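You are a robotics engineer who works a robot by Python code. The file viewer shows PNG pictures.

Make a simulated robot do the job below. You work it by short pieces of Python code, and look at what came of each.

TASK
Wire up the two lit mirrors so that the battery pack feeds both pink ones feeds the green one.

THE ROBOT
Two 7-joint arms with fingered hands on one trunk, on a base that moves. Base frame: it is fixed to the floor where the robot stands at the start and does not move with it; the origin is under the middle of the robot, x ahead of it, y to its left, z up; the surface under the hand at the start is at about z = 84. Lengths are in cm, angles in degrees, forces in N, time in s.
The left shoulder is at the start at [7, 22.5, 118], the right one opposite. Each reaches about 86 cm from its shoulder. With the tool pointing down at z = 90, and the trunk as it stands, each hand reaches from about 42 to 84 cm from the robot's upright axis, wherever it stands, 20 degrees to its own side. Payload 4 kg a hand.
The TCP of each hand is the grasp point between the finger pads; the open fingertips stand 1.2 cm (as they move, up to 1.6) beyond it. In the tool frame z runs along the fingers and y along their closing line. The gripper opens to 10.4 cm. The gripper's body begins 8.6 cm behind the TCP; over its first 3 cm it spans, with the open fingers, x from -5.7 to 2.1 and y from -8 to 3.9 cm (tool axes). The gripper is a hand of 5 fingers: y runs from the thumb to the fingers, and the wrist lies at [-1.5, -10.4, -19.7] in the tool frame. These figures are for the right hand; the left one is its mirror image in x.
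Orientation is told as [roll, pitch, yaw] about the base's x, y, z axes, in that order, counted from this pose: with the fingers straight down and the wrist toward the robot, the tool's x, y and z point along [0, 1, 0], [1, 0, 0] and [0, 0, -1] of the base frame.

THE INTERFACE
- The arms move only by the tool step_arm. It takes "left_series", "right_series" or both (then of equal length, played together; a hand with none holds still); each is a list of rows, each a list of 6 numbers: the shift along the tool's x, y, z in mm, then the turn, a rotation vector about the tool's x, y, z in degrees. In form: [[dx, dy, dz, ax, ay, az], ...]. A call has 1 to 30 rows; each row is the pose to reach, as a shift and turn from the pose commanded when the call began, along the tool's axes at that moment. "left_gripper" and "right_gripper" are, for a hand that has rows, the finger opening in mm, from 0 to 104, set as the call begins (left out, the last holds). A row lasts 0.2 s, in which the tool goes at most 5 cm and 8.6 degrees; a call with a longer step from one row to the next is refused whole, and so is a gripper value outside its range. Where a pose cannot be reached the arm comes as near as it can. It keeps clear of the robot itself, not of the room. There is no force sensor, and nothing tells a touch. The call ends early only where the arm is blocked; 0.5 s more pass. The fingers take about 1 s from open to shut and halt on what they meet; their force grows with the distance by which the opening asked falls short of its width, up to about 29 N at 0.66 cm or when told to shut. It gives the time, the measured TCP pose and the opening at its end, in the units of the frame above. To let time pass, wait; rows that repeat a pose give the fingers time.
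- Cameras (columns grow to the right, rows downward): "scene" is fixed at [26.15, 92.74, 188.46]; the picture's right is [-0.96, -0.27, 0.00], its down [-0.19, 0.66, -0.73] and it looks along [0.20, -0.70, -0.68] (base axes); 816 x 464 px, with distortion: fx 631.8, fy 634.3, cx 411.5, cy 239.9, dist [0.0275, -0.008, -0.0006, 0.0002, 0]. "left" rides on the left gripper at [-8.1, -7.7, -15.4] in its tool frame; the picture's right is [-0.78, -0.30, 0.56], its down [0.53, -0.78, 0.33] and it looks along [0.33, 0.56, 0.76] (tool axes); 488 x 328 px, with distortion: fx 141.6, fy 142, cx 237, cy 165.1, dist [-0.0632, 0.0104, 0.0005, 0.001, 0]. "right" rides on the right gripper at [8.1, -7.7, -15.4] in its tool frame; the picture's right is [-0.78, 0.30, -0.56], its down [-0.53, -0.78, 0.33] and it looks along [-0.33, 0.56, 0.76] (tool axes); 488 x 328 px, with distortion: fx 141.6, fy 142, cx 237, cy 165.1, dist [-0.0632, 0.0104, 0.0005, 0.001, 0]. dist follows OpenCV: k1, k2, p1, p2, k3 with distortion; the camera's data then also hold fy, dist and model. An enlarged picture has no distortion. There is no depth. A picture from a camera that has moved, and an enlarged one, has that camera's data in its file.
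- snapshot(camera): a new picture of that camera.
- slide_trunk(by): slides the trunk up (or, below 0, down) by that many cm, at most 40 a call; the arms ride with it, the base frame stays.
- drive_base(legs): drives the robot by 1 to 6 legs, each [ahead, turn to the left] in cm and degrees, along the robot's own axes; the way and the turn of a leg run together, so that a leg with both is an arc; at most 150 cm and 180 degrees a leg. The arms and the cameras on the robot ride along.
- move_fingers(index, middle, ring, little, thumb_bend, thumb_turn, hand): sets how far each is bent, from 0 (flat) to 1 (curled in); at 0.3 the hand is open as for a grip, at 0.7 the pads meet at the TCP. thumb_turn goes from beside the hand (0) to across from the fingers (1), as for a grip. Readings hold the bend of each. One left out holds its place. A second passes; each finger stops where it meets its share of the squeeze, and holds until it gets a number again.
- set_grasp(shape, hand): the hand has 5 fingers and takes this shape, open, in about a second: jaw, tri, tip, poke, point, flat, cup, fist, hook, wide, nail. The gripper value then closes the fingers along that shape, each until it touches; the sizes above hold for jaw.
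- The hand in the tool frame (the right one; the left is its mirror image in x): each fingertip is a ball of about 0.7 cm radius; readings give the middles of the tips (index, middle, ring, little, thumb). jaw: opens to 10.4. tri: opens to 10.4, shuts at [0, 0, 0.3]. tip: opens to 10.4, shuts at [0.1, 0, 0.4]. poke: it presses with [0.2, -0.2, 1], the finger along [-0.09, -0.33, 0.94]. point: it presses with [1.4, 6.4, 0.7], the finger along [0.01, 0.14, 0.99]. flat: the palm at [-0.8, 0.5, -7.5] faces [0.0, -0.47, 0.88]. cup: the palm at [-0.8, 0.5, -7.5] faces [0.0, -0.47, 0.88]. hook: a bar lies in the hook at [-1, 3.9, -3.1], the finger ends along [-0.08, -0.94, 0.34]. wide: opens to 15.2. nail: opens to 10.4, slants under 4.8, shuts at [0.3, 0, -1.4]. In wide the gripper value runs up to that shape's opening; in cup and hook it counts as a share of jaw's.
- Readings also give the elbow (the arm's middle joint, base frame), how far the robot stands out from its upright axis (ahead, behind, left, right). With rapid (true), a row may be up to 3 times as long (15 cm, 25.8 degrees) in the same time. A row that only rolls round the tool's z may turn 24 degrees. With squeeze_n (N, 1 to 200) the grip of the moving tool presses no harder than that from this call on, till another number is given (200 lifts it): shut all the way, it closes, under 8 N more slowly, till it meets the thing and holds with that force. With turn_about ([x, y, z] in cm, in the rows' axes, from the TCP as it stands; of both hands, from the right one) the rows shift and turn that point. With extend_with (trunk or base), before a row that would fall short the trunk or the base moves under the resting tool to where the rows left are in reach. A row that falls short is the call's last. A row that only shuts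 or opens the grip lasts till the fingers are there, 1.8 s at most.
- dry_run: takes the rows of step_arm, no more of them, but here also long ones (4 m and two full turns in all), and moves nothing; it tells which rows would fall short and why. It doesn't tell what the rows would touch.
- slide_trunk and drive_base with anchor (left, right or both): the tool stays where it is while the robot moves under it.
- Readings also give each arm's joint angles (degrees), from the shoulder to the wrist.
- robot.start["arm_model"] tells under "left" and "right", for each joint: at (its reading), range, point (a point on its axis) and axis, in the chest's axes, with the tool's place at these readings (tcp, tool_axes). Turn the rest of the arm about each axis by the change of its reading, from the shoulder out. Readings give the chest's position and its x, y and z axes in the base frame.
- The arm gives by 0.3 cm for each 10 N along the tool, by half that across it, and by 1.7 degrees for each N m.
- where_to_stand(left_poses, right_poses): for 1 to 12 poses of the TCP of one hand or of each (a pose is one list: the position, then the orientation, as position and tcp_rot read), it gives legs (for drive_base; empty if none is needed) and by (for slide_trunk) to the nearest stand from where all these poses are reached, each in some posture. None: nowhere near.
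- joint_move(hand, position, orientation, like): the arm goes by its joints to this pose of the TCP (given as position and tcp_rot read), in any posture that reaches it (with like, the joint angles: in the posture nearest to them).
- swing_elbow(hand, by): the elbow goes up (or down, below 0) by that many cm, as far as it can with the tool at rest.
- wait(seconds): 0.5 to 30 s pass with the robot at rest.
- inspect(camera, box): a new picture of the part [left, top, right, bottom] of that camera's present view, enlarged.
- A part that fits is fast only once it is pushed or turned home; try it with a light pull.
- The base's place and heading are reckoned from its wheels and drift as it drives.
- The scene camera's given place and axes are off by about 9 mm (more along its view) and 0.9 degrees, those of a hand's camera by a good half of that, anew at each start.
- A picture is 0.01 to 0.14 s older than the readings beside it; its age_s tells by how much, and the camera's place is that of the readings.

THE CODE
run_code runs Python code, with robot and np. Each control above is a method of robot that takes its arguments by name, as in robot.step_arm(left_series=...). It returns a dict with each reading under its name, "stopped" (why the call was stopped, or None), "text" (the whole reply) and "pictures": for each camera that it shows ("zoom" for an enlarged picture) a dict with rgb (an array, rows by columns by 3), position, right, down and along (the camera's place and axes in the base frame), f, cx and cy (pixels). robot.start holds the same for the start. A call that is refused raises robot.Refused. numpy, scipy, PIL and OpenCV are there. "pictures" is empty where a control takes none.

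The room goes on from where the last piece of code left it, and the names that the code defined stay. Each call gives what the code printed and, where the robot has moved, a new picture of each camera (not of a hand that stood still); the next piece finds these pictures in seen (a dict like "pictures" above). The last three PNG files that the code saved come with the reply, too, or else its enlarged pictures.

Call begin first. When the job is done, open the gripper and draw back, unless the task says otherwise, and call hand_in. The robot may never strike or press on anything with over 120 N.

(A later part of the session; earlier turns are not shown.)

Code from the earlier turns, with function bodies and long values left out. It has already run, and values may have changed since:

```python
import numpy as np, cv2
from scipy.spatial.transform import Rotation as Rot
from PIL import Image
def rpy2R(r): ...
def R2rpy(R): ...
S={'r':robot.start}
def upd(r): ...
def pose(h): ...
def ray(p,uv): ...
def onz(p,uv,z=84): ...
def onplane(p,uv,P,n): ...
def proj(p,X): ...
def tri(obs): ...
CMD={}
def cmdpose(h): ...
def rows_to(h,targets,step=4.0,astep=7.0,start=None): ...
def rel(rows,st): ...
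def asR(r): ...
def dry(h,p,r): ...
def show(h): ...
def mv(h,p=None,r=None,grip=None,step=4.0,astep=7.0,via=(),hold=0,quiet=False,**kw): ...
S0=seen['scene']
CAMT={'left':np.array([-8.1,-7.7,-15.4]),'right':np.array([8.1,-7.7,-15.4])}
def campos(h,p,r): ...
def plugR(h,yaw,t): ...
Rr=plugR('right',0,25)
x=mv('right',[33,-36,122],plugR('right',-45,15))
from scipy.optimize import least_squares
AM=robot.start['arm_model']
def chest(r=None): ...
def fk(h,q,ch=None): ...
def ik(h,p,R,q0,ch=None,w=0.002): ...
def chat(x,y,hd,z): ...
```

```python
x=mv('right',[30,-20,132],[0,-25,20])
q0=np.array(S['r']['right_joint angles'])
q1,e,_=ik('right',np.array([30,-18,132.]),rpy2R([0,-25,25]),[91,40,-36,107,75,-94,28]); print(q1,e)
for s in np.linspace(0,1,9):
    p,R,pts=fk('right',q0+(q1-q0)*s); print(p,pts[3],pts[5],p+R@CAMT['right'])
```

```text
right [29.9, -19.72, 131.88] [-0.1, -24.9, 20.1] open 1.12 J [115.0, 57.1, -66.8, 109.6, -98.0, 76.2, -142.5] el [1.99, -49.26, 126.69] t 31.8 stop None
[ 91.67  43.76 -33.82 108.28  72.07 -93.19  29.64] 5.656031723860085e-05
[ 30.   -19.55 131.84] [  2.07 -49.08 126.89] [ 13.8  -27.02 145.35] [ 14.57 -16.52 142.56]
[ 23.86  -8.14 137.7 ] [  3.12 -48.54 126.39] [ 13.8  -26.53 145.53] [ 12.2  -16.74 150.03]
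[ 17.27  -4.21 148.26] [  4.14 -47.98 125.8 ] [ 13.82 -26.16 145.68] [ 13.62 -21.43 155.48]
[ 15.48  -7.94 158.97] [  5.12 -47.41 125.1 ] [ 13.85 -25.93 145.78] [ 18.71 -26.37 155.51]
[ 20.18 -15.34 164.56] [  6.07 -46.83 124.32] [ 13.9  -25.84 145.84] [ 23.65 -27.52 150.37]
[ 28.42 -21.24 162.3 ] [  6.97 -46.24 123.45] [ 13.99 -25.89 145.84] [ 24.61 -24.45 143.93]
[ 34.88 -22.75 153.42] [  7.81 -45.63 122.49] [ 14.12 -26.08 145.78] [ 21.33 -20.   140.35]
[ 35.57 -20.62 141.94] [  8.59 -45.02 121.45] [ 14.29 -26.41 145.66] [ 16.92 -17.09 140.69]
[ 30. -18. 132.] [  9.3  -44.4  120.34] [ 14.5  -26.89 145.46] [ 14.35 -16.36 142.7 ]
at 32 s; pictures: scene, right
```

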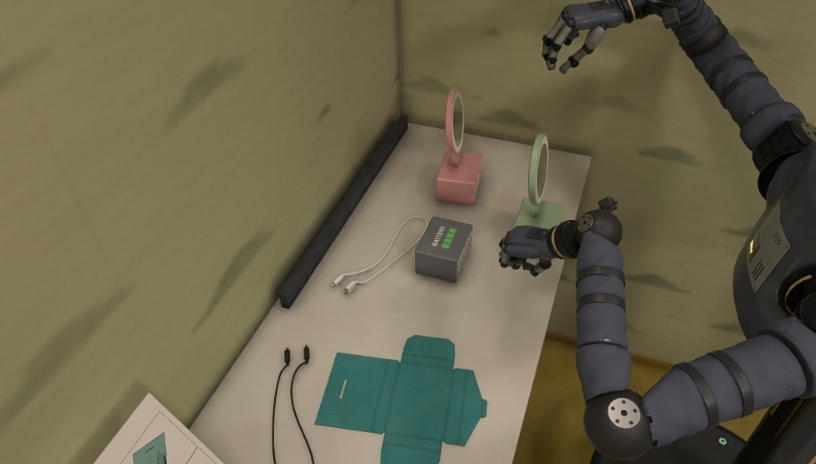

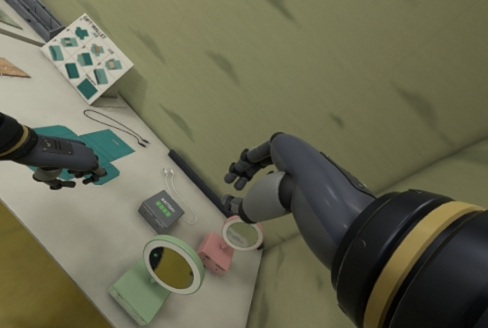

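```python
qa=q0.copy(); qa[5]=20
pa,Ra,pts=fk('right',qa); print(pa,R2rpy(Ra))
def jm(h,p,R,like):
    try:
        x=upd(robot.joint_move(hand=h,position=[float(a) for a in p],orientation=[float(a) for a in R2rpy(asR(R))],like=[float(a) for a in like])); CMD[h]=None; show(h); return x
    except robot.Refused as e: print('refused',e)
jm('right',pa,Ra,qa)
qb=np.array([100,48,-45,108,75,-30,25.]); pb,Rb,pts=fk('right',qb); print(pb,R2rpy(Rb))
jm('right',pb,Rb,qb)
```

```text
[ 25.94  -8.6  149.1 ] [  8.73 -71.41  44.9 ]
right [25.97, -8.62, 149.05] [8.4, -71.3, 45.3] open 1.12 J [110.8, 56.5, -62.2, 110.2, -99.0, 21.8, -143.4] el [2.88, -48.95, 126.13] t 33.6 stop None
[ 26.28  -7.94 151.45] [-25.05 -73.47  74.63]
right [26.21, -8.01, 151.35] [-25.0, -73.5, 74.5] open 1.12 J [111.7, 53.3, -61.0, 107.8, 76.1, -21.0, 30.8] el [4.01, -47.81, 127.34] t 38.0 stop None
at 38 s; pictures: scene, right
```

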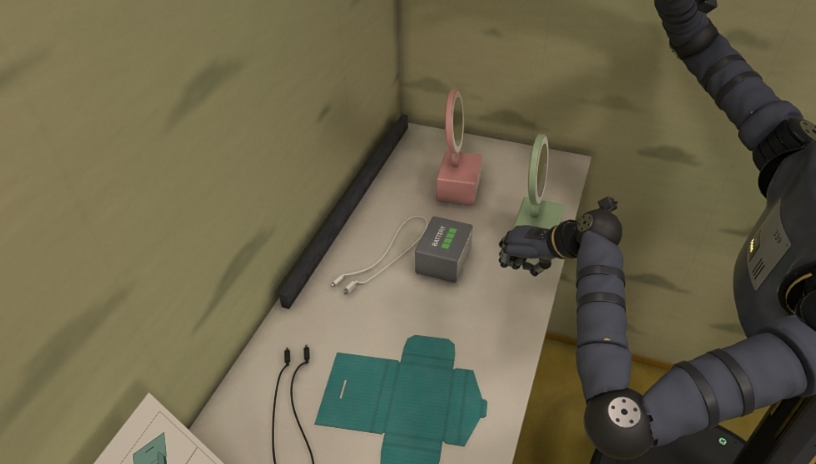

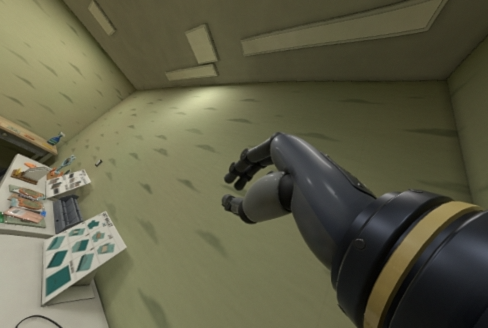

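```python
print(dry('right',[33,-25,128],plugR('right',-30,25)))
x=mv('right',[33,-25,128],plugR('right',-30,25))
print(x['stands out'])
x=mv('right',[34,-38,120],plugR('right',-10,25))
print(x['stands out'])
```

```text
every row is in reach
right fingertips at the last pose, as now bent (base frame): [[33.2, -23.5, 127.4], [34.5, -24.3, 128.1], [32.7, -25.5, 134.2], [33.3, -26.0, 135.3], [32.5, -26.2, 127.8]]
right [32.81, -24.85, 128.09] [-24.9, 0.1, 60.3] open 1.12 J [118.0, 53.3, -76.3, 92.0, 100.1, -82.3, -24.1] el [3.24, -47.74, 128.58] t 40.7 stop None
[59.1, 27.0, 47.5, 55.1]
right [33.8, -37.83, 119.89] [-25.2, 0.0, 80.0] open 1.12 J [103.2, 67.0, -71.7, 81.0, 114.5, -83.5, -68.2] el [-1.46, -51.99, 122.57] t 42.1 stop None
[59.8, 27.0, 47.6, 58.6]
at 42 s; pictures: scene, right
```

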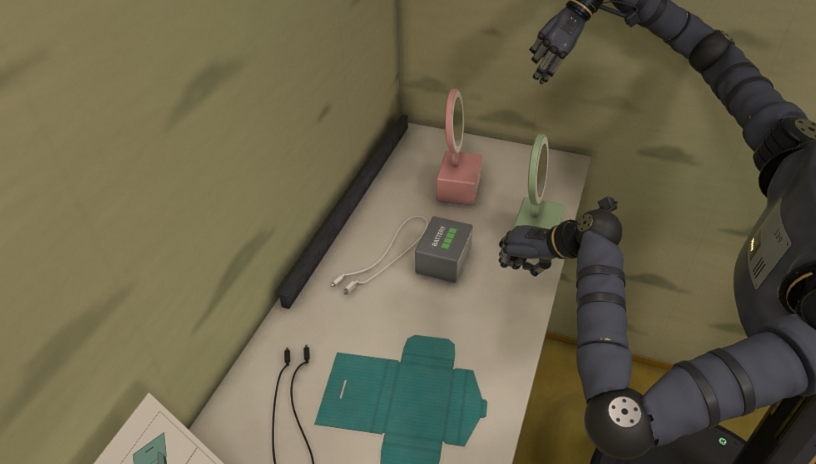

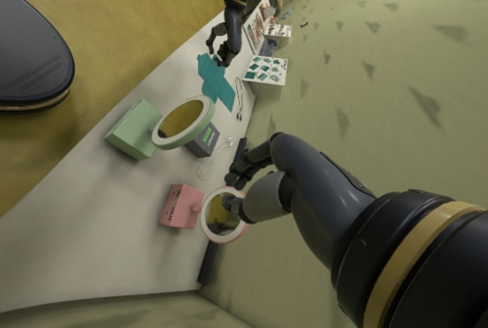

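```python
Rp=seen['right']
for uv in [(5,299),(100,293),(198,289),(0,218),(100,135)]: print(uv,onz(Rp,uv,84))
def camnow(cam):
    return robot.snapshot(camera=cam)['pictures'][cam]
def zoom(cam,X,w=82,base=None):
    b=base or camnow(cam); u,v=proj(b,X)[0]
    H,W=b['rgb'].shape[:2]; h=w*H/W
    l=int(np.clip(u-w/2,0,W-w)); t=int(np.clip(v-h/2,0,H-h))
    return robot.inspect(camera=cam,box=[l,t,int(l+w),int(t+h)])['pictures']['zoom']
def lookat(p,X,span,size=(800,600),up=(0,0,1),gain=1.6):
    o=np.array(p['position'],float); a=np.array(X,float)-o; dist=np.linalg.norm(a); a/=dist
    r=np.cross(a,up); r/=np.linalg.norm(r); d=np.cross(a,r)
    q=dict(position=o,right=r,down=d,along=a,f=size[0]*dist/span,cx=size[0]/2,cy=size[1]/2)
    uu,vv=np.meshgrid(np.arange(size[0]),np.arange(size[1]))
    D=((uu-q['cx'])/q['f'])[...,None]*r+((vv-q['cy'])/q['f'])[...,None]*d+a
    m=proj(p,o+D.reshape(-1,3)).reshape(size[1],size[0],2).astype(np.float32) if p.get('dist') is not None else np.stack([D@p['right']/(D@p['along'])*p['f']+p['cx'],D@p['down']/(D@p['along'])*p.get('fy',p['f'])+p['cy']],-1).astype(np.float32)
    im=cv2.remap(np.ascontiguousarray(p['rgb']),m[...,0],m[...,1],cv2.INTER_CUBIC)
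    q['rgb']=np.clip(255*(im/255.)**(1/gain),0,255).astype(np.uint8)
    return q
def save(p,name,marks=(),grid=False):
    im=np.ascontiguousarray(p['rgb']).copy()
    if grid:
        for u in range(0,im.shape[1],100):
            for v in range(0,im.shape[0],100): cv2.drawMarker(im,(u,v),(0,255,255),cv2.MARKER_CROSS,7,1)
    for X in marks:
        u,v=proj(p,X)[0]
        if abs(u)<1e4 and abs(v)<1e4: cv2.drawMarker(im,(int(round(u)),int(round(v))),(255,0,0),cv2.MARKER_TILTED_CROSS,9,1)
    Image.fromarray(im).save(name+'.png')
z=zoom('right',[45,-38,87.5],base=Rp); v=lookat(z,[45,-38,87.5],20); save(v,'a')
```

```text
(5, 299) [ 25.19 -61.57  84.  ]
(100, 293) [ 38.65 -63.19  84.  ]
(198, 289) [ 73.28 -66.18  84.  ]
(0, 218) [ 17.96 -50.05  84.  ]
(100, 135) [ 21.36 -29.28  84.  ]
at 42 s; pictures: a.png
```

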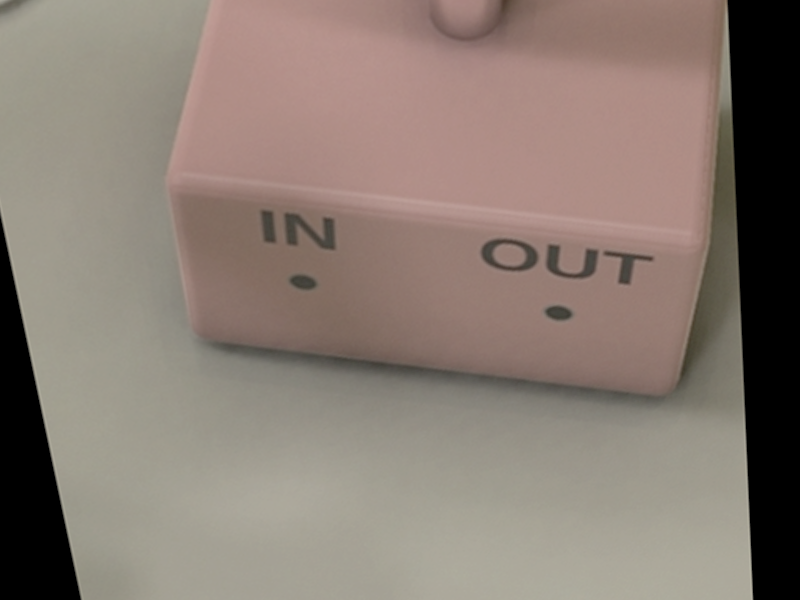

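```python
x=mv('right',[30,-20,126],plugR('right',-50,20))
x=mv('left',[33,22,122],[0,0,-20])
x=upd(robot.drive_base(legs=[[0,35],[18,0],[0,-35]])); CMD.clear(); print(x['robot x, y, heading'],x['stopped'],x['stands out'],x['chest position']); show('left'); show('right')
```

```text
right [30.31, -19.74, 126.04] [-20.0, -0.1, 40.1] open 1.12 J [120.0, 48.9, -79.3, 102.5, 90.3, -86.1, 9.7] el [4.79, -45.76, 130.18] t 43.8 stop None
left [32.87, 21.86, 121.81] [0.0, 0.1, -20.1] open 0.92 J [95.1, 47.2, -54.7, 97.7, 80.2, -96.0, 27.2] el [8.08, 45.69, 122.54] t 45.7 stop None
[-6.95, 10.37, -0.7] None [60.5, 27.0, 53.7, 53.4] [-6.71, 10.24, 118.99]
left [48.69, 31.25, 121.73] [0.1, 0.1, -20.8] open 0.92 J [95.0, 47.1, -54.7, 97.8, 80.0, -96.1, 27.3] el [24.18, 55.13, 122.36] t 50.6 stop None
right [45.42, -10.58, 125.98] [-20.0, 0.1, 39.3] open 1.12 J [119.5, 49.3, -79.3, 103.3, 89.9, -85.7, 10.0] el [19.22, -36.51, 130.41] t 50.6 stop None
at 51 s; pictures: scene, right, left
```

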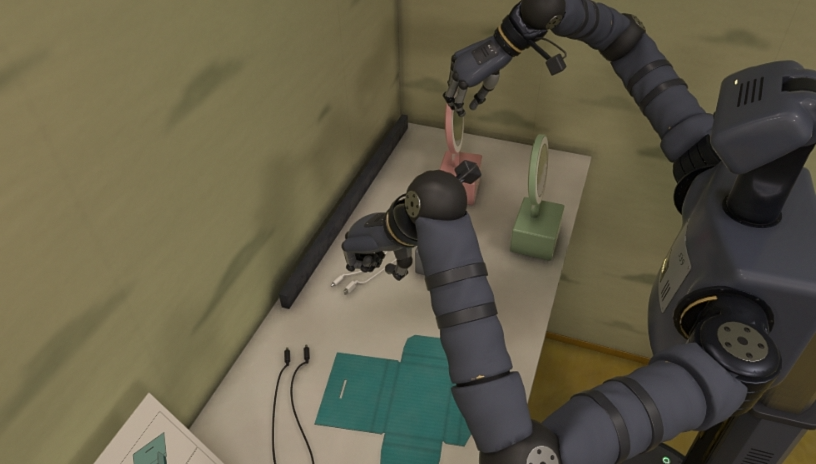

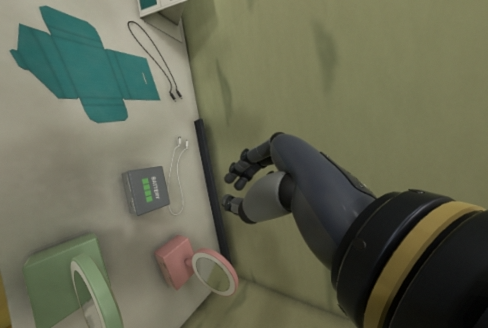

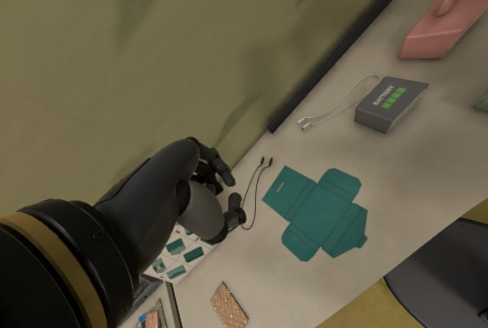

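```python
def topview(p,c,span,z=84.0,n=800,gain=1.5):
    # picture up = +x, picture left = +y
    s=span/n; uu,vv=np.meshgrid(np.arange(n),np.arange(n))
    X=np.stack([c[0]-(vv-n/2)*s,c[1]-(uu-n/2)*s,np.full(uu.shape,z)],-1)
    D=X-p['position']; x=D@p['right']/(D@p['along']); y=D@p['down']/(D@p['along'])
    if p.get('dist') is not None:
        k1,k2,p1,p2,k3=p['dist']; r2=x*x+y*y; k=1+k1*r2+k2*r2*r2
        x,y=x*k+2*p1*x*y+p2*(r2+2*x*x),y*k+p1*(r2+2*y*y)+2*p2*x*y
    im=cv2.remap(np.ascontiguousarray(p['rgb']),(x*p['f']+p['cx']).astype(np.float32),(y*p.get('fy',p['f'])+p['cy']).astype(np.float32),cv2.INTER_CUBIC)
    return np.clip(255*(im/255.)**(1/gain),0,255).astype(np.uint8)
def savetop(im,c,span,name,g=5,marks=()):
    im=im.copy(); n=im.shape[0]; s=span/n
    for X in np.arange(np.ceil((c[0]-span/2)/g)*g,c[0]+span/2,g):
        v=int(round(n/2-(X-c[0])/s)); cv2.putText(im,'%g'%X,(2,v+4),0,0.45,(255,255,0),1)
        for Y in np.arange(np.ceil((c[1]-span/2)/g)*g,c[1]+span/2,g):
            u=int(round(n/2-(Y-c[1])/s)); cv2.drawMarker(im,(u,v),(255,255,0),cv2.MARKER_CROSS,5,1); cv2.putText(im,'%g'%Y,(u-8,12),0,0.45,(255,255,0),1)
    for X in marks: cv2.drawMarker(im,(int(round(n/2-(X[1]-c[1])/s)),int(round(n/2-(X[0]-c[0])/s))),(255,0,0),cv2.MARKER_TILTED_CROSS,9,1)
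    Image.fromarray(im).save(name+'.png')
z=robot.inspect(camera='right',box=[0,0,330,222])['pictures']['zoom']
savetop(topview(z,(55,15),90),(55,15),90,'a')
z=zoom('left',[68,35,84],w=130)
savetop(topview(z,(65,38),45),(65,38),45,'b')
savetop(topview(S0,(50,-10),110),(50,-10),110,'c',g=10)
```

```text
at 51 s; pictures: a.png, b.png, c.png
```

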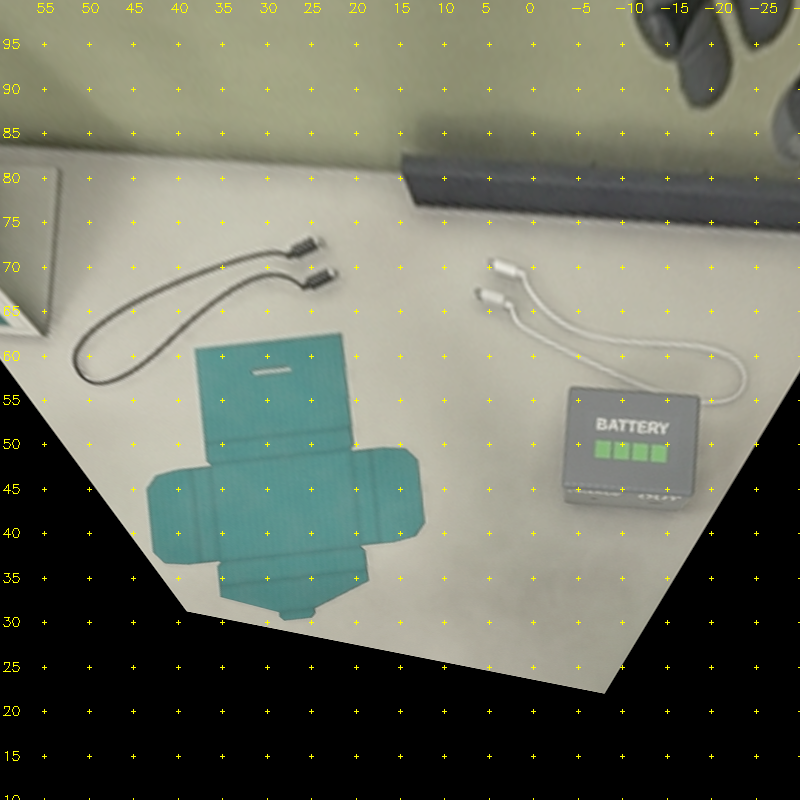

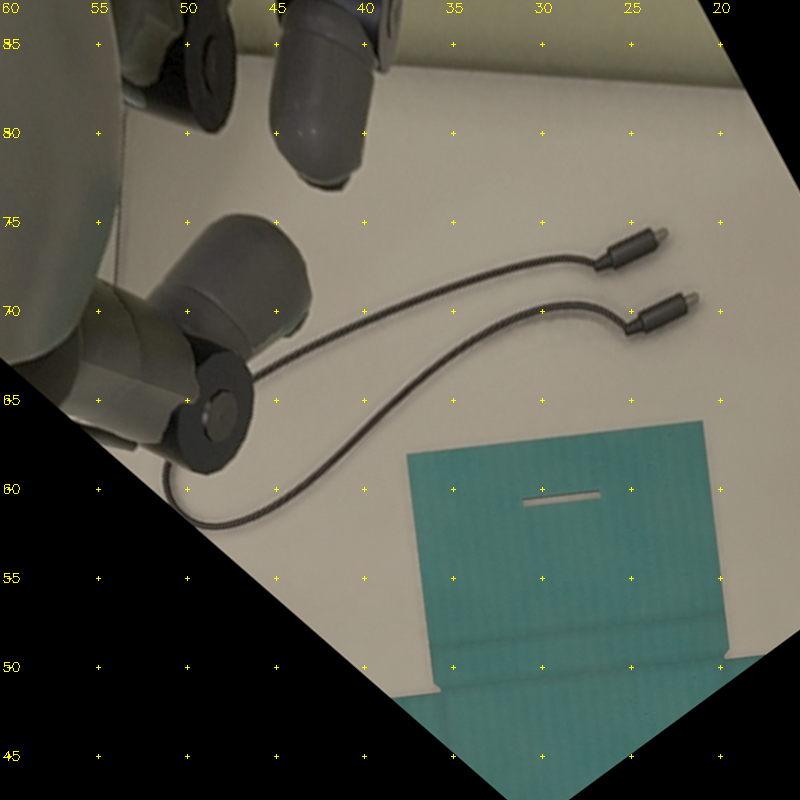

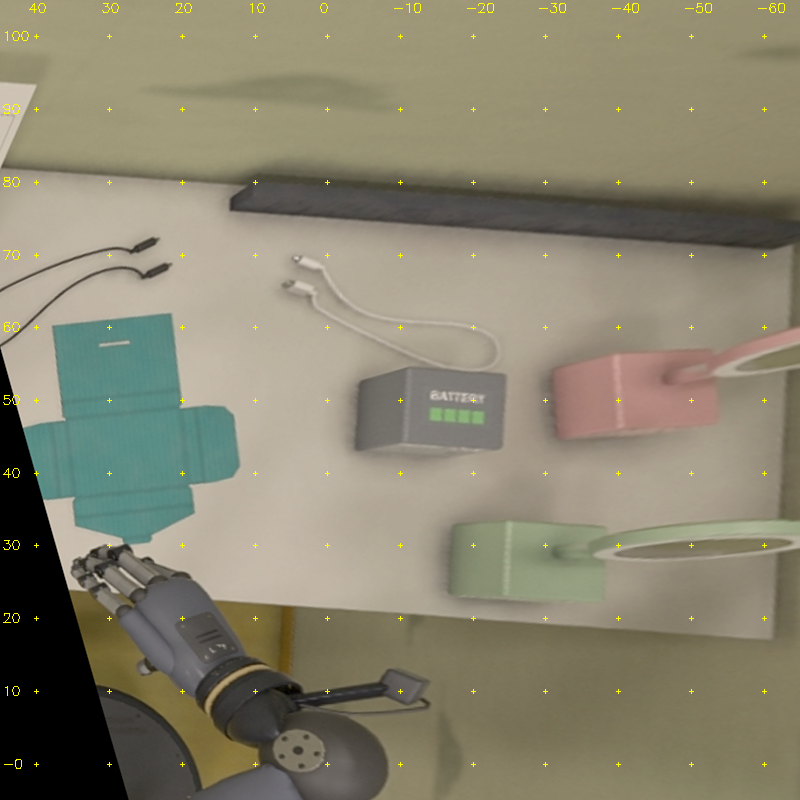

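```python
from scipy import ndimage as ndi
def planeview(p,c,e1,e2,span,n=400):
    s=span/n; uu,vv=np.meshgrid(np.arange(n),np.arange(n)); e1=np.array(e1,float); e2=np.array(e2,float)
    X=np.array(c,float)+((uu-n/2)*s)[...,None]*e1+((vv-n/2)*s)[...,None]*e2
    D=X-p['position']; x=D@p['right']/(D@p['along']); y=D@p['down']/(D@p['along'])
    im=cv2.remap(np.ascontiguousarray(p['rgb']),(x*p['f']+p['cx']).astype(np.float32),(y*p.get('fy',p['f'])+p['cy']).astype(np.float32),cv2.INTER_CUBIC)
    return im.astype(float),(lambda u,v: np.array(c,float)+(u-n/2)*s*e1+(v-n/2)*s*e2),s
def det_squares(p,c):
    im,to3,s=planeview(p,c,(0,-1,0),(-1,0,0),14)
    g=(im[...,1]-0.5*(im[...,0]+im[...,2]))/(im.sum(-1)/3+10)
    g=ndi.gaussian_filter(g,1); th=0.62*np.percentile(g,98)
    if th<0.15: return {}
    lab,n=ndi.label(ndi.binary_opening(g>th,iterations=5)); out=[]
    for i in range(1,n+1):
        m=lab==i; a=m.sum()*s*s
        if 1.5<a<3.6: v,u=ndi.center_of_mass(m); out.append((u,v))
    if len(out)!=4: return {}
    return {'G%d'%i:to3(*uv) for i,uv in enumerate(sorted(out))}
def tealness(im): return ndi.gaussian_filter((im[...,1]-im[...,0])/(im[...,1]+im[...,0]+10),1.0)
def det_slit(p,c):
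    im,to3,s=planeview(p,c,(0,-1,0),(-1,0,0),10); t=tealness(im); th=0.5*np.percentile(t,80)
    lab,n=ndi.label(t<th)
    for i in range(1,n+1):
        m=lab==i; a=m.sum()*s*s; vs,us=np.nonzero(m)
        if 0.8<a<3.5 and 3.8<np.ptp(us)*s<4.9 and us.min()>0 and us.max()<399: return {'slit':to3(us.mean(),vs.mean())}
    return {}
def det_port(p,c,name,yaw=-3,span=4.0,amin=0.15,amax=0.6):
    a=np.radians(yaw); im,to3,s=planeview(p,c,(np.sin(a),-np.cos(a),0),(0,0,-1),span)
    g=ndi.gaussian_filter(im.mean(-1),2); med=np.median(g[g>3]) if (g>3).any() else 0
    best=None
    lab,n=ndi.label(g<0.72*med)
    for i in range(1,n+1):
        m=lab==i; ar=m.sum()*s*s; vs,us=np.nonzero(m)
        if amin<ar<amax and us.min()>0 and us.max()<399 and vs.min()>0 and vs.max()<399:
            fill=m.sum()/((np.ptp(us)+1)*(np.ptp(vs)+1)); asp=np.ptp(us)/max(1,np.ptp(vs))
            if fill>0.65 and (0.7<asp<1.45 or amax>0.6):
                d=np.hypot(us.mean()-200,vs.mean()-200)
                if best is None or d<best[0]: best=(d,us.mean(),vs.mean(),ar)
    return {} if best is None else {name:to3(best[1],best[2])}
FE={'sq':[48.5,-10,90.8],'slit':[58.8,29,84.1],'bOUT':[43,-13.3,87.4],'bCH':[43.3,-6.8,87.4],'pIN':[45,-35,87.5],'pOUT':[44.5,-41.5,87.5],'gIN':[22.8,-20.3,87.5],'gOUT':[22.6,-26.8,87.5]}
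OBS=[]
def visible(b,X,m=8):
    D=np.array(X)-b['position']
    if D@b['along']/np.linalg.norm(D)<0.42: return False
    u,v=proj(b,X)[0]; H,W=b['rgb'].shape[:2]
    return m<u<W-m and m<v<H-m
def collect(cam,names=None,st=0):
    b=camnow(cam); got=[]
    for n,c in FE.items():
        if names and n not in names: continue
        c=np.array(c,float)
        if not visible(b,c): continue
        D=c-b['position']; dist=np.linalg.norm(D)
        if n not in('sq','slit') and D[0]/dist<0.35: continue
        w=int(np.clip((16 if n=='sq' else 10)*b['f']/dist*1.8,b['rgb'].shape[1]/6,260))
        z=zoom(cam,c,w=w,base=b)
        d=det_squares(z,c) if n=='sq' else det_slit(z,c) if n=='slit' else det_port(z,c,n,amin=0.4,amax=1.1) if n=='bOUT' else det_port(z,c,n)
        for k,X in d.items():
            Rc=np.stack([z['right'],z['down'],z['along']],1); dd=Rc.T@(X-z['position'])
            OBS.append(dict(cam=cam,name=k,pos=np.array(z['position']),R=Rc,d=dd/np.linalg.norm(dd),st=st,X=X,t=S['r']['clock'])); got.append((k,np.round(X,1).tolist()))
    print(cam,got)
collect('left'); collect('right')
Image.fromarray(np.zeros((8,8,3),np.uint8)).save('a.png')
```

```text
left [('G0', [48.2, -8.7, 90.8]), ('G1', [48.1, -10.6, 90.8]), ('G2', [48.0, -12.4, 90.8]), ('G3', [47.9, -14.2, 90.8]), ('slit', [59.4, 28.9, 84.1])]
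right [('G0', [47.2, -7.6, 90.8]), ('G1', [47.1, -9.5, 90.8]), ('G2', [46.9, -11.3, 90.8]), ('G3', [46.8, -13.1, 90.8]), ('slit', [58.3, 29.3, 84.1])]
at 51 s; pictures: a.png
```

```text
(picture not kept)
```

```python
x=mv('right',[42,-25,128],plugR('right',-50,20)); collect('right')
for p,r in [([55,25,104],[0,0,-20]),([56,30,100],[-10,-15,5]),([52,14,100],[0,-15,-60]),([42,8,98],plugR('left',0,25)),([42,8,98],[0,-25,-25]),([55,15,104],[20,10,-40]),([50,28,112],[10,-10,-70])]:
    t=dry('left',p,r)
    if not t.startswith('every'): print('skip',p,t[:200]); continue
    mv('left',p,r); collect('left')
save(camnow('left'),'a')
```

```text
right [41.77, -25.38, 128.01] [-20.1, -0.1, 39.8] open 1.12 J [121.6, 67.5, -75.8, 99.9, 96.8, -90.9, -11.0] el [11.55, -42.5, 126.79] t 52.6 stop None
right [('G0', [47.2, -7.2, 90.8]), ('G1', [47.1, -9.1, 90.8]), ('G2', [47.0, -10.9, 90.8]), ('G3', [46.8, -12.7, 90.8]), ('slit', [58.3, 29.5, 84.1])]
left [54.72, 24.95, 103.86] [-0.1, -0.1, -19.9] open 0.91 J [76.7, 41.0, -63.6, 97.6, 61.8, -77.2, 32.7] el [26.23, 52.55, 113.96] t 54.1 stop None
left [('G0', [48.0, -9.2, 90.8]), ('G1', [47.8, -11.1, 90.8]), ('G2', [47.7, -12.9, 90.8]), ('G3', [47.8, -14.7, 90.8]), ('slit', [59.3, 29.0, 84.1])]
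left [55.73, 30.14, 100.03] [-10.1, -15.3, 5.0] open 0.91 J [63.7, 51.8, -62.0, 110.2, 36.2, -66.8, 65.6] el [20.81, 57.15, 109.97] t 55.6 stop None
left [('slit', [59.1, 28.7, 84.1])]
left [51.96, 14.04, 100.06] [0.1, -14.9, -59.9] open 0.91 J [71.2, 39.5, -68.7, 97.4, 82.1, -48.9, -6.9] el [26.46, 51.76, 111.34] t 57.9 stop None
left [('G0', [48.1, -9.1, 90.8]), ('G1', [48.0, -10.9, 90.8]), ('G2', [47.8, -12.8, 90.8]), ('G3', [47.7, -14.6, 90.8]), ('slit', [59.2, 29.0, 84.1])]
left [41.98, 8.15, 98.01] [25.2, 0.0, -90.0] open 0.91 J [76.6, 33.5, -79.4, 116.2, 63.7, -57.2, -12.6] el [28.73, 48.81, 113.04] t 59.6 stop None
left [('G0', [49.3, -9.7, 90.8]), ('G1', [49.2, -11.7, 90.8]), ('G2', [49.0, -13.6, 90.8]), ('G3', [48.9, -15.5, 90.8]), ('bOUT', [43.0, -12.6, 89.1])]
left [41.98, 8.02, 98.12] [-0.1, -24.8, -25.1] open 0.91 J [51.2, 27.7, -67.3, 129.1, 9.6, -80.2, 58.5] el [24.41, 45.93, 100.98] t 62.0 stop None
left [('G0', [48.9, -8.7, 90.8]), ('G1', [48.8, -10.6, 90.8]), ('G2', [48.7, -12.5, 90.8]), ('G3', [48.5, -14.3, 90.8]), ('slit', [59.5, 29.5, 84.1]), ('bOUT', [43.0, -13.0, 88.7]), ('bCH', [43.3, -6.7, 88.9])]
left [54.98, 15.08, 103.88] [19.8, 10.4, -39.9] open 0.91 J [80.2, 18.9, -66.1, 87.0, 53.0, -90.4, 12.1] el [32.24, 41.06, 114.34] t 63.6 stop None
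left [('slit', [59.4, 29.1, 84.1])]
left [49.83, 27.98, 112.09] [10.2, -10.2, -70.2] open 0.91 J [69.6, 48.7, -41.5, 98.8, 93.1, -77.4, -28.2] el [22.62, 56.38, 112.84] t 65.4 stop None
left [('G0', [48.4, -9.6, 90.8]), ('G1', [48.3, -11.5, 90.8]), ('G2', [48.2, -13.3, 90.8]), ('G3', [48.0, -15.2, 90.8]), ('slit', [59.6, 28.8, 84.1])]
at 65 s; pictures: scene, right, left, a.png
```

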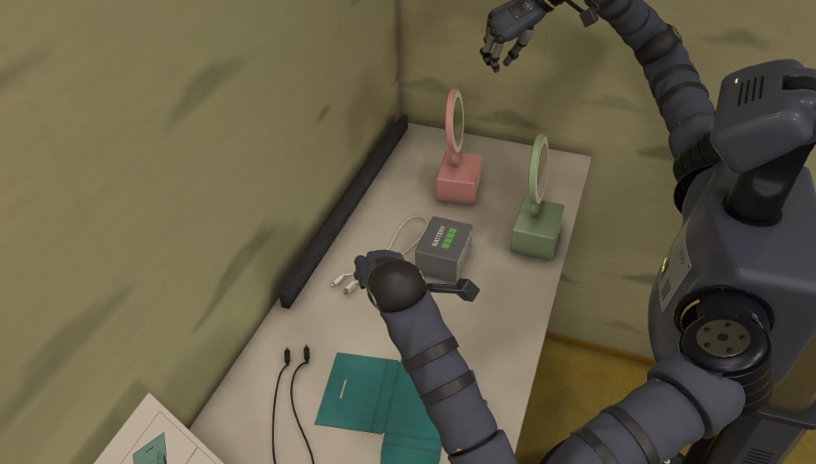

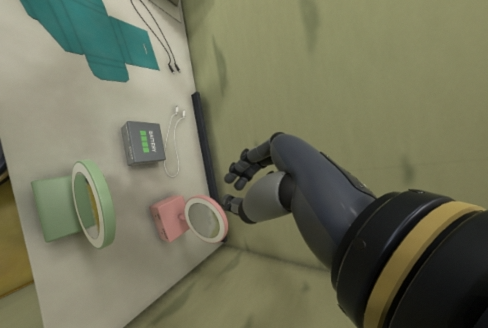

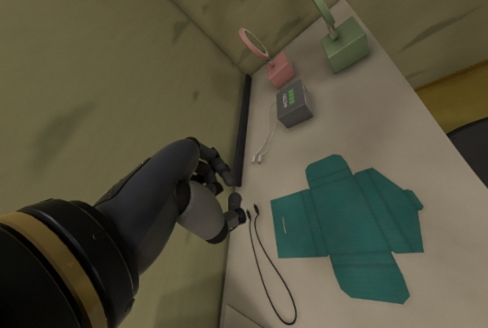

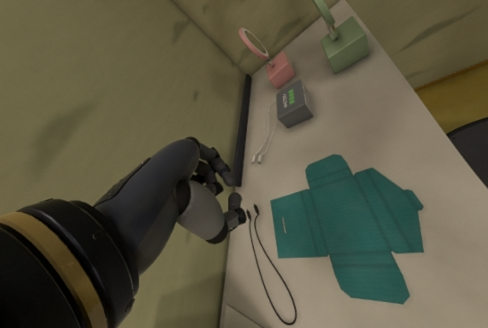

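```python
def disc_pts(c,r,yaw):
    a=np.radians(yaw); e=np.array([-np.sin(a),np.cos(a),0]); out=[]
    for rr in (r,r*.6,r*.2):
        for t in np.linspace(0,2*np.pi,28,endpoint=False): out.append(np.array(c)+rr*(np.cos(t)*e+np.sin(t)*np.array([0,0,1])))
    return np.array(out)
def box_pts(c,s,yaw):
    g=np.array([[x,y,z] for x in np.linspace(-.5,.5,6) for y in np.linspace(-.5,.5,8) for z in (-.5,0,.5)])*s
    return np.array(c)+g@Rot.from_euler('z',yaw,degrees=True).as_matrix().T
OBST={'gring':disc_pts([30,-23.5,104.5],9,0),'pring':disc_pts([51.5,-38.5,104],9,0),'gbase':box_pts([27.8,-23.5,87.7],[10,13.4,7.5],-2),'pbase':box_pts([49.5,-38,87.7],[10,13.4,7.5],-4),'bat':box_pts([48,-10,87.7],[10,13.4,7.5],-4)}
def segd(P,a,b):
    ab=b-a; t=np.clip((P-a)@ab/max(ab@ab,1e-9),0,1); return np.linalg.norm(P-(a+t[:,None]*ab),axis=1).min()
def clear(h,q,ch=None):
    p,R,pts=fk(h,q,ch); m=1 if h=='right' else -1
    T=lambda v:p+R@np.array([m*v[0],v[1],v[2]])
    segs={'upper':(pts[1],pts[3],7),'fore':(pts[3],pts[5],5.5),'wrist':(pts[5],T([-1.5,-3,-10.5]),4.6),'cam':(pts[5],T([8.8,-8.4,-16.3]),2.2),'knuck':(T([1,3,-7]),T([-4.5,3,-7]),2),'thumb':(T([0.5,-4,-8]),T([0,-3.5,-4]),2)}
    out=[]
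    for k,(a,b,r) in segs.items():
        for o,P in OBST.items(): out.append((round(segd(P,a,b)-r-(0.8 if 'ring' in o else 0),1),k,o))
        out.append((round(min(a[2],b[2])-r-84,1) if max(a[0],b[0])>15 else 99,k,'table'))
        out.append((round(min(v[1]+60.5+0.075*v[0] for v in (a,b))-r,1),k,'rwall'))
        out.append((round(min(79.5+0.085*v[1]-v[0] for v in (a,b))-r,1),k,'bwall'))
    return sorted(out)[:3]
def clr(h): return [(float(a),b,c) for a,b,c in clear(h,S['r'][h+'_joint angles'])]
def pred(h,p,r,n=6):
    p0,Ra=cmdpose(h); R=asR(r); q=np.array(S['r'][h+'_joint angles']); worst=None
    rv=Rot.from_matrix(Ra.T@R).as_rotvec()
    for i in range(1,n+1):
        q,e,pts=ik(h,p0+(np.array(p)-p0)*i/n,Ra@Rot.from_rotvec(rv*i/n).as_matrix(),q)
        c=clear(h,q)[0]
        if worst is None or c<worst: worst=c
    return (float(worst[0]),)+worst[1:],np.round(q),round(e,2),pts[3]
def smv(h,p=None,r=None,minc=2.0,dl=7,da=15,**kw):
    p0,Ra=cmdpose(h); p=p0 if p is None else np.array(p,float); R=Ra if r is None else asR(r)
    rv=Rot.from_matrix(Ra.T@R).as_rotvec()
    n=max(1,int(np.ceil(max(np.linalg.norm(p-p0)/dl,np.degrees(np.linalg.norm(rv))/da))))
    for i in range(1,n+1):
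        pi=p0+(p-p0)*i/n; Ri=Ra@Rot.from_rotvec(rv*i/n).as_matrix()
        w=pred(h,pi,Ri,2)
        if w[0][0]<minc and w[0][0]<clr(h)[0][0]: print('!! not moving on: clearance',w); show(h); return False
        mv(h,pi,Ri,quiet=True,**kw)
        if CMD[h] is None: show(h); return False
    show(h); print('   clear',clr(h)); return True
mv('left',[42,48,116],[0,0,0])
x=upd(robot.slide_trunk(by=6)); CMD.clear(); print(x['chest position'])
print(clr('right'))
for p,r in [([52,5,108],plugR('right',-60,20)),([60,18,100],plugR('right',-65,20)),([68,23,85],plugR('right',-65,20))]: print(pred('right',p,r),dry('right',p,r)[:200])
```

```text
left [41.85, 48.11, 115.99] [-0.2, -0.2, 0.3] open 0.91 J [72.2, 75.4, -37.0, 112.5, 78.1, -93.8, 31.7] el [10.59, 63.89, 117.92] t 68.0 stop None
[-6.64, 10.11, 124.78]
[(12.0, 'upper', 'rwall'), (13.5, 'fore', 'rwall'), (20.8, 'upper', 'gring')]
((6.8, 'upper', 'gring'), array([ 97.,  25., -94., 101.,  56., -75.,  45.]), np.float64(0.0), array([ 30.43, -25.04, 128.19])) every row is in reach
right fingertips at the last pose, as now bent (base frame): [[52.7, 6.5, 107.3], [53.5, 5.1, 107.9], [51.6, 4.5, 114.1], [51.9, 3.6, 115.1], [50.8, 4.4, 107.7]]
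((6.2, 'upper', 'gring'), array([ 88.,  -5., -98.,  59.,  52., -66.,  43.]), np.float64(0.0), array([ 32.79,  -8.19, 123.16])) every row is in reach
right fingertips at the last pose, as now bent (base frame): [[60.8, 19.4, 99.3], [61.4, 18.0, 99.9], [59.4, 17.5, 106.1], [59.7, 16.7, 107.1], [58.7, 17.6, 99.7]]
((2.8, 'upper', 'gring'), array([ 69., -23., -90.,  16.,  39., -41.,  29.]), np.float64(5.24), array([ 27.8 ,   1.9 , 114.02])) right hand would fall short: row 10 (row 10: the arm is stretched; short by 7.2 cm and 2.0 degrees; no clear posture reaches the last pose from here; it does with the base 10.0 cm ahead and 0.0 to the
at 69 s; pictures: scene, right, left
```

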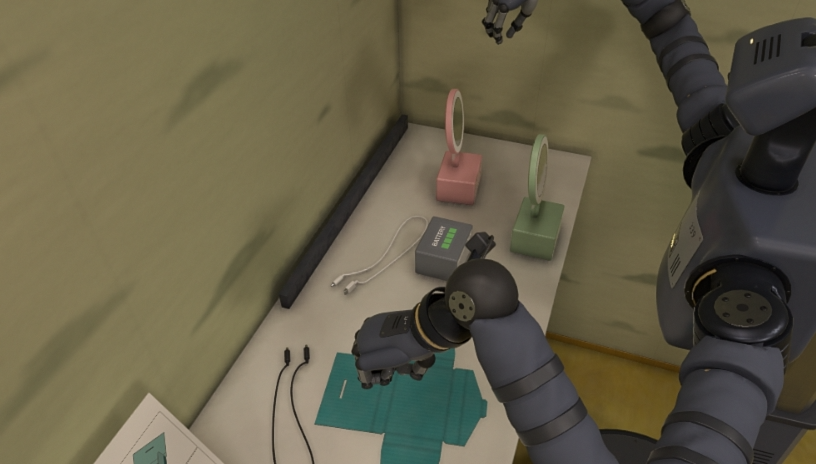

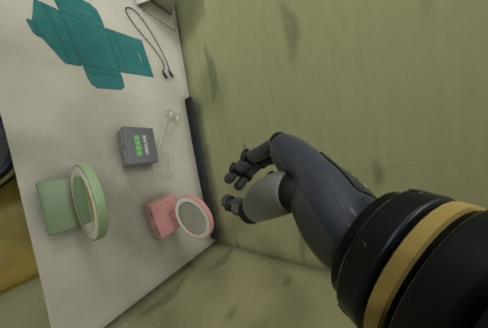

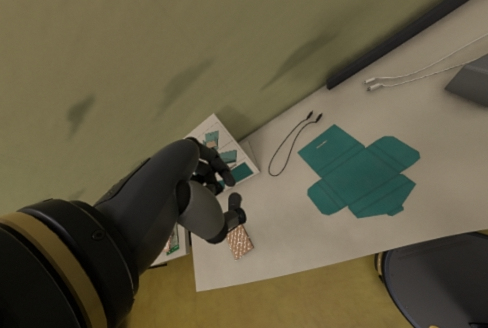

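```python
for p,r in [([48,-5,122],plugR('right',-60,20)),([50,8,106],plugR('right',-50,10)),([42,8,100],[0,-25,-5]),([55,12,102],[10,-10,10]),([45,12,104],plugR('right',-20,15))]:
    t=dry('right',p,r)
    if not t.startswith('every'): print('skip',p,t[:200]); continue
    if not smv('right',p,r,minc=3): break
    collect('right')
save(camnow('right'),'a')
```

```text
right [48.08, -4.73, 121.99] [-19.9, 0.1, 30.1] open 1.12 J [111.1, 41.2, -86.5, 108.8, 74.3, -81.8, 31.6] el [23.94, -33.06, 134.53] t 73.6 stop None
   clear [(14.6, 'upper', 'gring'), (16.6, 'fore', 'gring'), (21.1, 'thumb', 'gring')]
right [('G0', [47.3, -7.6, 90.8]), ('G1', [47.2, -9.4, 90.8]), ('G2', [47.0, -11.2, 90.8]), ('G3', [46.9, -13.1, 90.8]), ('slit', [58.5, 29.7, 84.1])]
right [49.88, 8.31, 106.13] [-10.1, -0.1, 40.2] open 1.12 J [93.4, 27.2, -92.8, 101.6, 62.6, -63.2, 38.0] el [30.22, -25.87, 126.57] t 76.5 stop None
   clear [(5.4, 'upper', 'gring'), (6.7, 'fore', 'gring'), (18.9, 'thumb', 'bat')]
right [('G0', [47.5, -8.4, 90.8]), ('G1', [47.3, -10.3, 90.8]), ('G2', [47.2, -12.2, 90.8]), ('G3', [47.0, -14.0, 90.8]), ('slit', [58.7, 29.4, 84.1])]
!! not moving on: clearance ((1.3, 'upper', 'gring'), array([ 85.,  28., -95., 118.,  32., -79.,  77.]), np.float64(0.0), array([ 29.73, -26.53, 122.28]))
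right [47.77, 8.27, 104.6] [-9.5, -6.9, 29.7] open 1.12 J [90.1, 28.6, -93.7, 111.4, 46.4, -68.9, 59.3] el [29.33, -27.05, 125.04] t 77.7 stop None
at 78 s; pictures: scene, right, a.png
```

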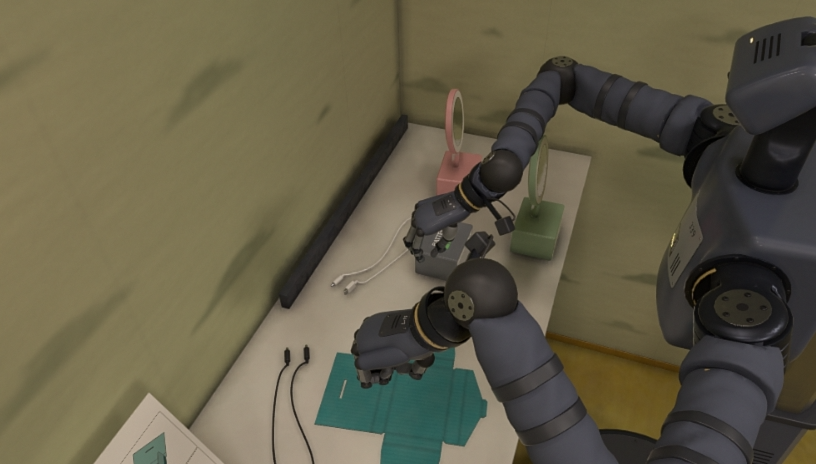

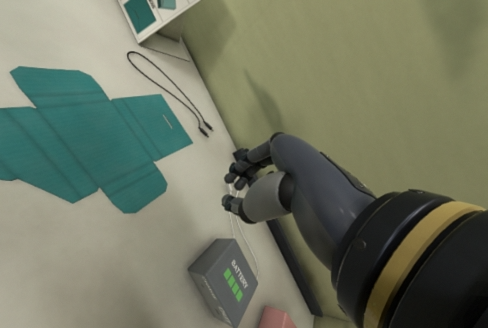

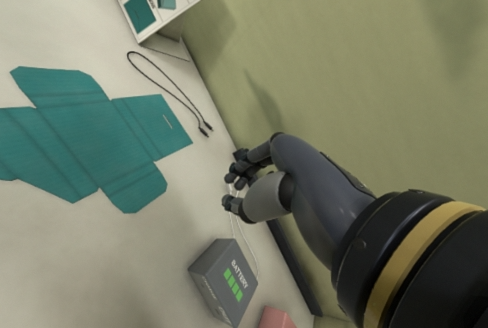

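```python
collect('right')
x=upd(robot.slide_trunk(by=8)); CMD.clear(); print(x['chest position'])
for p,r in [([42,8,102],[0,-25,-5]),([38,0,104],[0,-20,-15]),([55,12,102],[10,-10,10]),([56,4,104],[-20,5,10]),([45,12,106],plugR('right',-20,15))]:
    t=dry('right',p,r)
    if not t.startswith('every'): print('skip',p,t[:200]); continue
    if not smv('right',p,r,minc=3): continue
    collect('right')
save(camnow('right'),'a')
```

```text
right [('G0', [47.6, -8.3, 90.8]), ('G1', [47.5, -10.1, 90.8]), ('G2', [47.4, -12.0, 90.8]), ('G3', [47.2, -13.8, 90.8]), ('slit', [58.7, 29.6, 84.1])]
[-6.76, 10.17, 132.8]
!! not moving on: clearance ((-0.2, 'upper', 'gring'), array([  69.,   20., -104.,  119.,    3., -101.,  106.]), np.float64(0.0), array([ 29.12, -22.13, 120.89]))
right [43.88, 7.99, 105.7] [-4.6, -19.8, 7.4] open 1.12 J [77.0, 24.2, -100.4, 120.5, 15.0, -90.1, 93.5] el [29.73, -24.69, 125.44] t 81.1 stop None
!! not moving on: clearance ((2.7, 'upper', 'gring'), array([  73.,   27., -101.,  127.,   12., -101.,  102.]), np.float64(0.0), array([ 28.5 , -26.1 , 123.65]))
right [43.88, 7.99, 105.7] [-4.6, -19.8, 7.4] open 1.12 J [77.0, 24.2, -100.4, 120.5, 15.0, -90.1, 93.5] el [29.73, -24.69, 125.44] t 81.1 stop None
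right [54.85, 11.76, 102.36] [10.1, -10.0, 10.1] open 1.12 J [75.5, 22.4, -94.6, 91.6, 31.9, -53.9, 81.1] el [29.93, -23.46, 124.79] t 83.0 stop None
   clear [(3.7, 'upper', 'gring'), (4.9, 'fore', 'gring'), (17.7, 'thumb', 'bat')]
right [('slit', [58.9, 29.8, 84.1])]
right [55.8, 3.9, 104.24] [-20.1, 4.9, 10.0] open 1.12 J [88.7, 14.3, -103.0, 81.3, 52.6, -75.4, 58.2] el [32.43, -18.97, 130.81] t 86.4 stop None
   clear [(10.2, 'upper', 'gring'), (11.7, 'fore', 'gring'), (16.6, 'thumb', 'bat')]
right [('G0', [47.6, -8.0, 90.8]), ('G1', [47.5, -9.8, 90.8]), ('G2', [47.3, -11.6, 90.8]), ('G3', [47.2, -13.5, 90.8]), ('slit', [59.1, 29.9, 84.1])]
right [45.1, 11.96, 106.21] [-15.1, -0.2, 69.9] open 1.12 J [90.7, 26.7, -102.8, 106.0, 61.9, -44.4, 16.7] el [30.11, -26.05, 132.6] t 91.1 stop None
   clear [(11.1, 'upper', 'gring'), (11.3, 'fore', 'gring'), (20.0, 'thumb', 'bat')]
right [('slit', [58.2, 28.7, 84.1])]
at 91 s; pictures: scene, right, left, a.png
```

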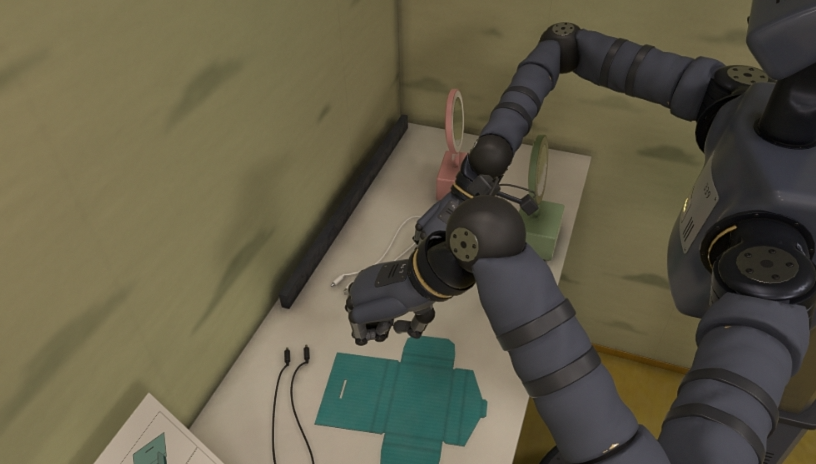

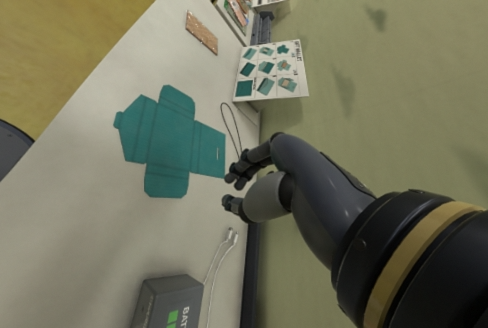

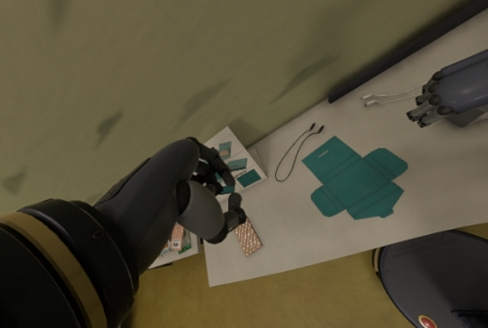

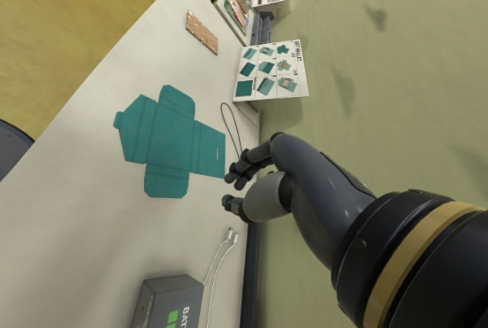

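```python
CAL={'left':np.zeros(6),'right':np.zeros(6),'scene':np.zeros(6)}
def bundle(obs,verbose=True):
    keys=sorted({(o['st'],o['name']) for o in obs}); keys=[k for k in keys if sum((o['st'],o['name'])==k for o in obs)>=2]
    obs=[o for o in obs if (o['st'],o['name']) in keys]
    X0=np.array([np.mean([o['X'] for o in obs if (o['st'],o['name'])==k],0) for k in keys])
    views=sorted({(o['cam'],o['t']) for o in obs})
    def res(v,raw=False):
        c={'left':v[:6],'right':v[6:12]}; X=v[12:12+3*len(keys)].reshape(-1,3); E=v[12+3*len(keys):].reshape(-1,6); out=[]
        for o in obs:
            k=c[o['cam']]+E[views.index((o['cam'],o['t']))]; P=o['pos']+o['R']@k[:3]; d=o['R']@Rot.from_rotvec(np.radians(k[3:])).apply(o['d'])
            D=X[keys.index((o['st'],o['name']))]-P; e=D-d*(D@d); out.append(e if raw else e/np.linalg.norm(D)/0.0007)
        if raw: return np.array(out)
        return np.r_[np.concatenate(out),v[:3]/0.5,v[6:9]/0.5,v[3:6]/0.6,v[9:12]/0.6,(E/np.array([.06,.06,.06,.1,.1,.1])).ravel()]
    s=least_squares(res,np.r_[np.zeros(12),X0.ravel(),np.zeros(6*len(views))],loss='soft_l1',f_scale=2)
    cov=np.linalg.inv(s.jac.T@s.jac); sd=np.sqrt(np.diag(cov))
    if verbose:
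        print('left',s.x[:6],sd[:6]);print('right',s.x[6:12],sd[6:12])
        for i,k in enumerate(keys): print(k,s.x[12+3*i:15+3*i],sd[12+3*i:15+3*i])
        v=s.x.copy(); print('rms with view errs',np.sqrt((res(v,True)**2).sum(1).mean())); E=v[12+3*len(keys):].reshape(-1,6).copy(); v[12+3*len(keys):]=0; print('rms plain',np.sqrt((res(v,True)**2).sum(1).mean())); print('view err rms',np.sqrt((E**2).mean(0)))
    CAL['left'],CAL['right']=s.x[:6],s.x[6:12]
    return {k:s.x[12+3*i:15+3*i] for i,k in enumerate(keys)}
PT=bundle(OBS)
```

```text
left [ 0.01 -0.16  0.43 -0.06  0.34  0.06] [0.13 0.12 0.12 0.16 0.14 0.13]
right [ 0.31  0.61  0.74  0.3   0.52 -0.12] [0.14 0.12 0.14 0.15 0.17 0.13]
(0, 'G0') [47.97 -8.23 91.58] [0.09 0.08 0.13]
(0, 'G1') [ 47.85 -10.02  91.58] [0.09 0.08 0.13]
(0, 'G2') [ 47.73 -11.82  91.56] [0.09 0.08 0.13]
(0, 'G3') [ 47.62 -13.62  91.54] [0.1  0.08 0.13]
(0, 'bOUT') [ 43.69 -13.85  87.99] [0.14 0.16 0.18]
(0, 'slit') [59.23 28.62 84.3 ] [0.09 0.07 0.14]
rms with view errs 0.0215771399637699
rms plain 0.10676996009766664
view err rms [0.04 0.02 0.04 0.05 0.06 0.04]
at 91 s; pictures: none, as the robot has not moved
```

```python
def fix(p,cam):
    if p.get('fixed'): return p
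    q=dict(p); k=CAL[cam]; Rc=np.stack([p['right'],p['down'],p['along']],1)
    q['position']=np.array(p['position'])+Rc@k[:3]; Rn=Rc@Rot.from_rotvec(np.radians(k[3:])).as_matrix()
    q['right'],q['down'],q['along']=Rn.T; q['fixed']=True; return q
def zf(cam,X,w=82): return fix(zoom(cam,X,w),cam)
smv('right',[46,0,126],plugR('right',-65,15))
def drive(legs,**k):
    x=upd(robot.drive_base(legs=legs,**k)); CMD.clear(); print('base',x['robot x, y, heading'],x['stopped'],x['chest position']); show('left'); show('right')
def trunk(by,**k):
    x=upd(robot.slide_trunk(by=by,**k)); CMD.clear(); print('chest',x['chest position'],x['stopped'])
drive([[-12,0],[0,36],[23,0],[0,-35]])
```

```text
right [45.82, 0.15, 126.04] [-14.7, -0.3, 24.7] open 1.12 J [113.3, 35.9, -93.3, 112.5, 73.7, -79.1, 49.0] el [25.41, -30.54, 143.46] t 94.6 stop None
   clear [(21.6, 'upper', 'gring'), (24.2, 'fore', 'gring'), (24.9, 'upper', 'rwall')]
base [0.99, 23.63, 0.4] None [1.08, 23.53, 132.47]
left [48.89, 62.5, 129.83] [-0.1, -0.2, 1.3] open 0.91 J [77.1, 75.6, -41.5, 111.8, 79.2, -93.8, 31.7] el [17.18, 77.86, 131.75] t 100.9 stop None
right [53.82, 14.77, 126.01] [-15.1, 0.0, 26.0] open 1.12 J [113.2, 35.8, -93.2, 112.5, 73.8, -79.3, 48.8] el [34.01, -16.21, 143.08] t 100.9 stop None
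at 101 s; pictures: scene, right, left
```

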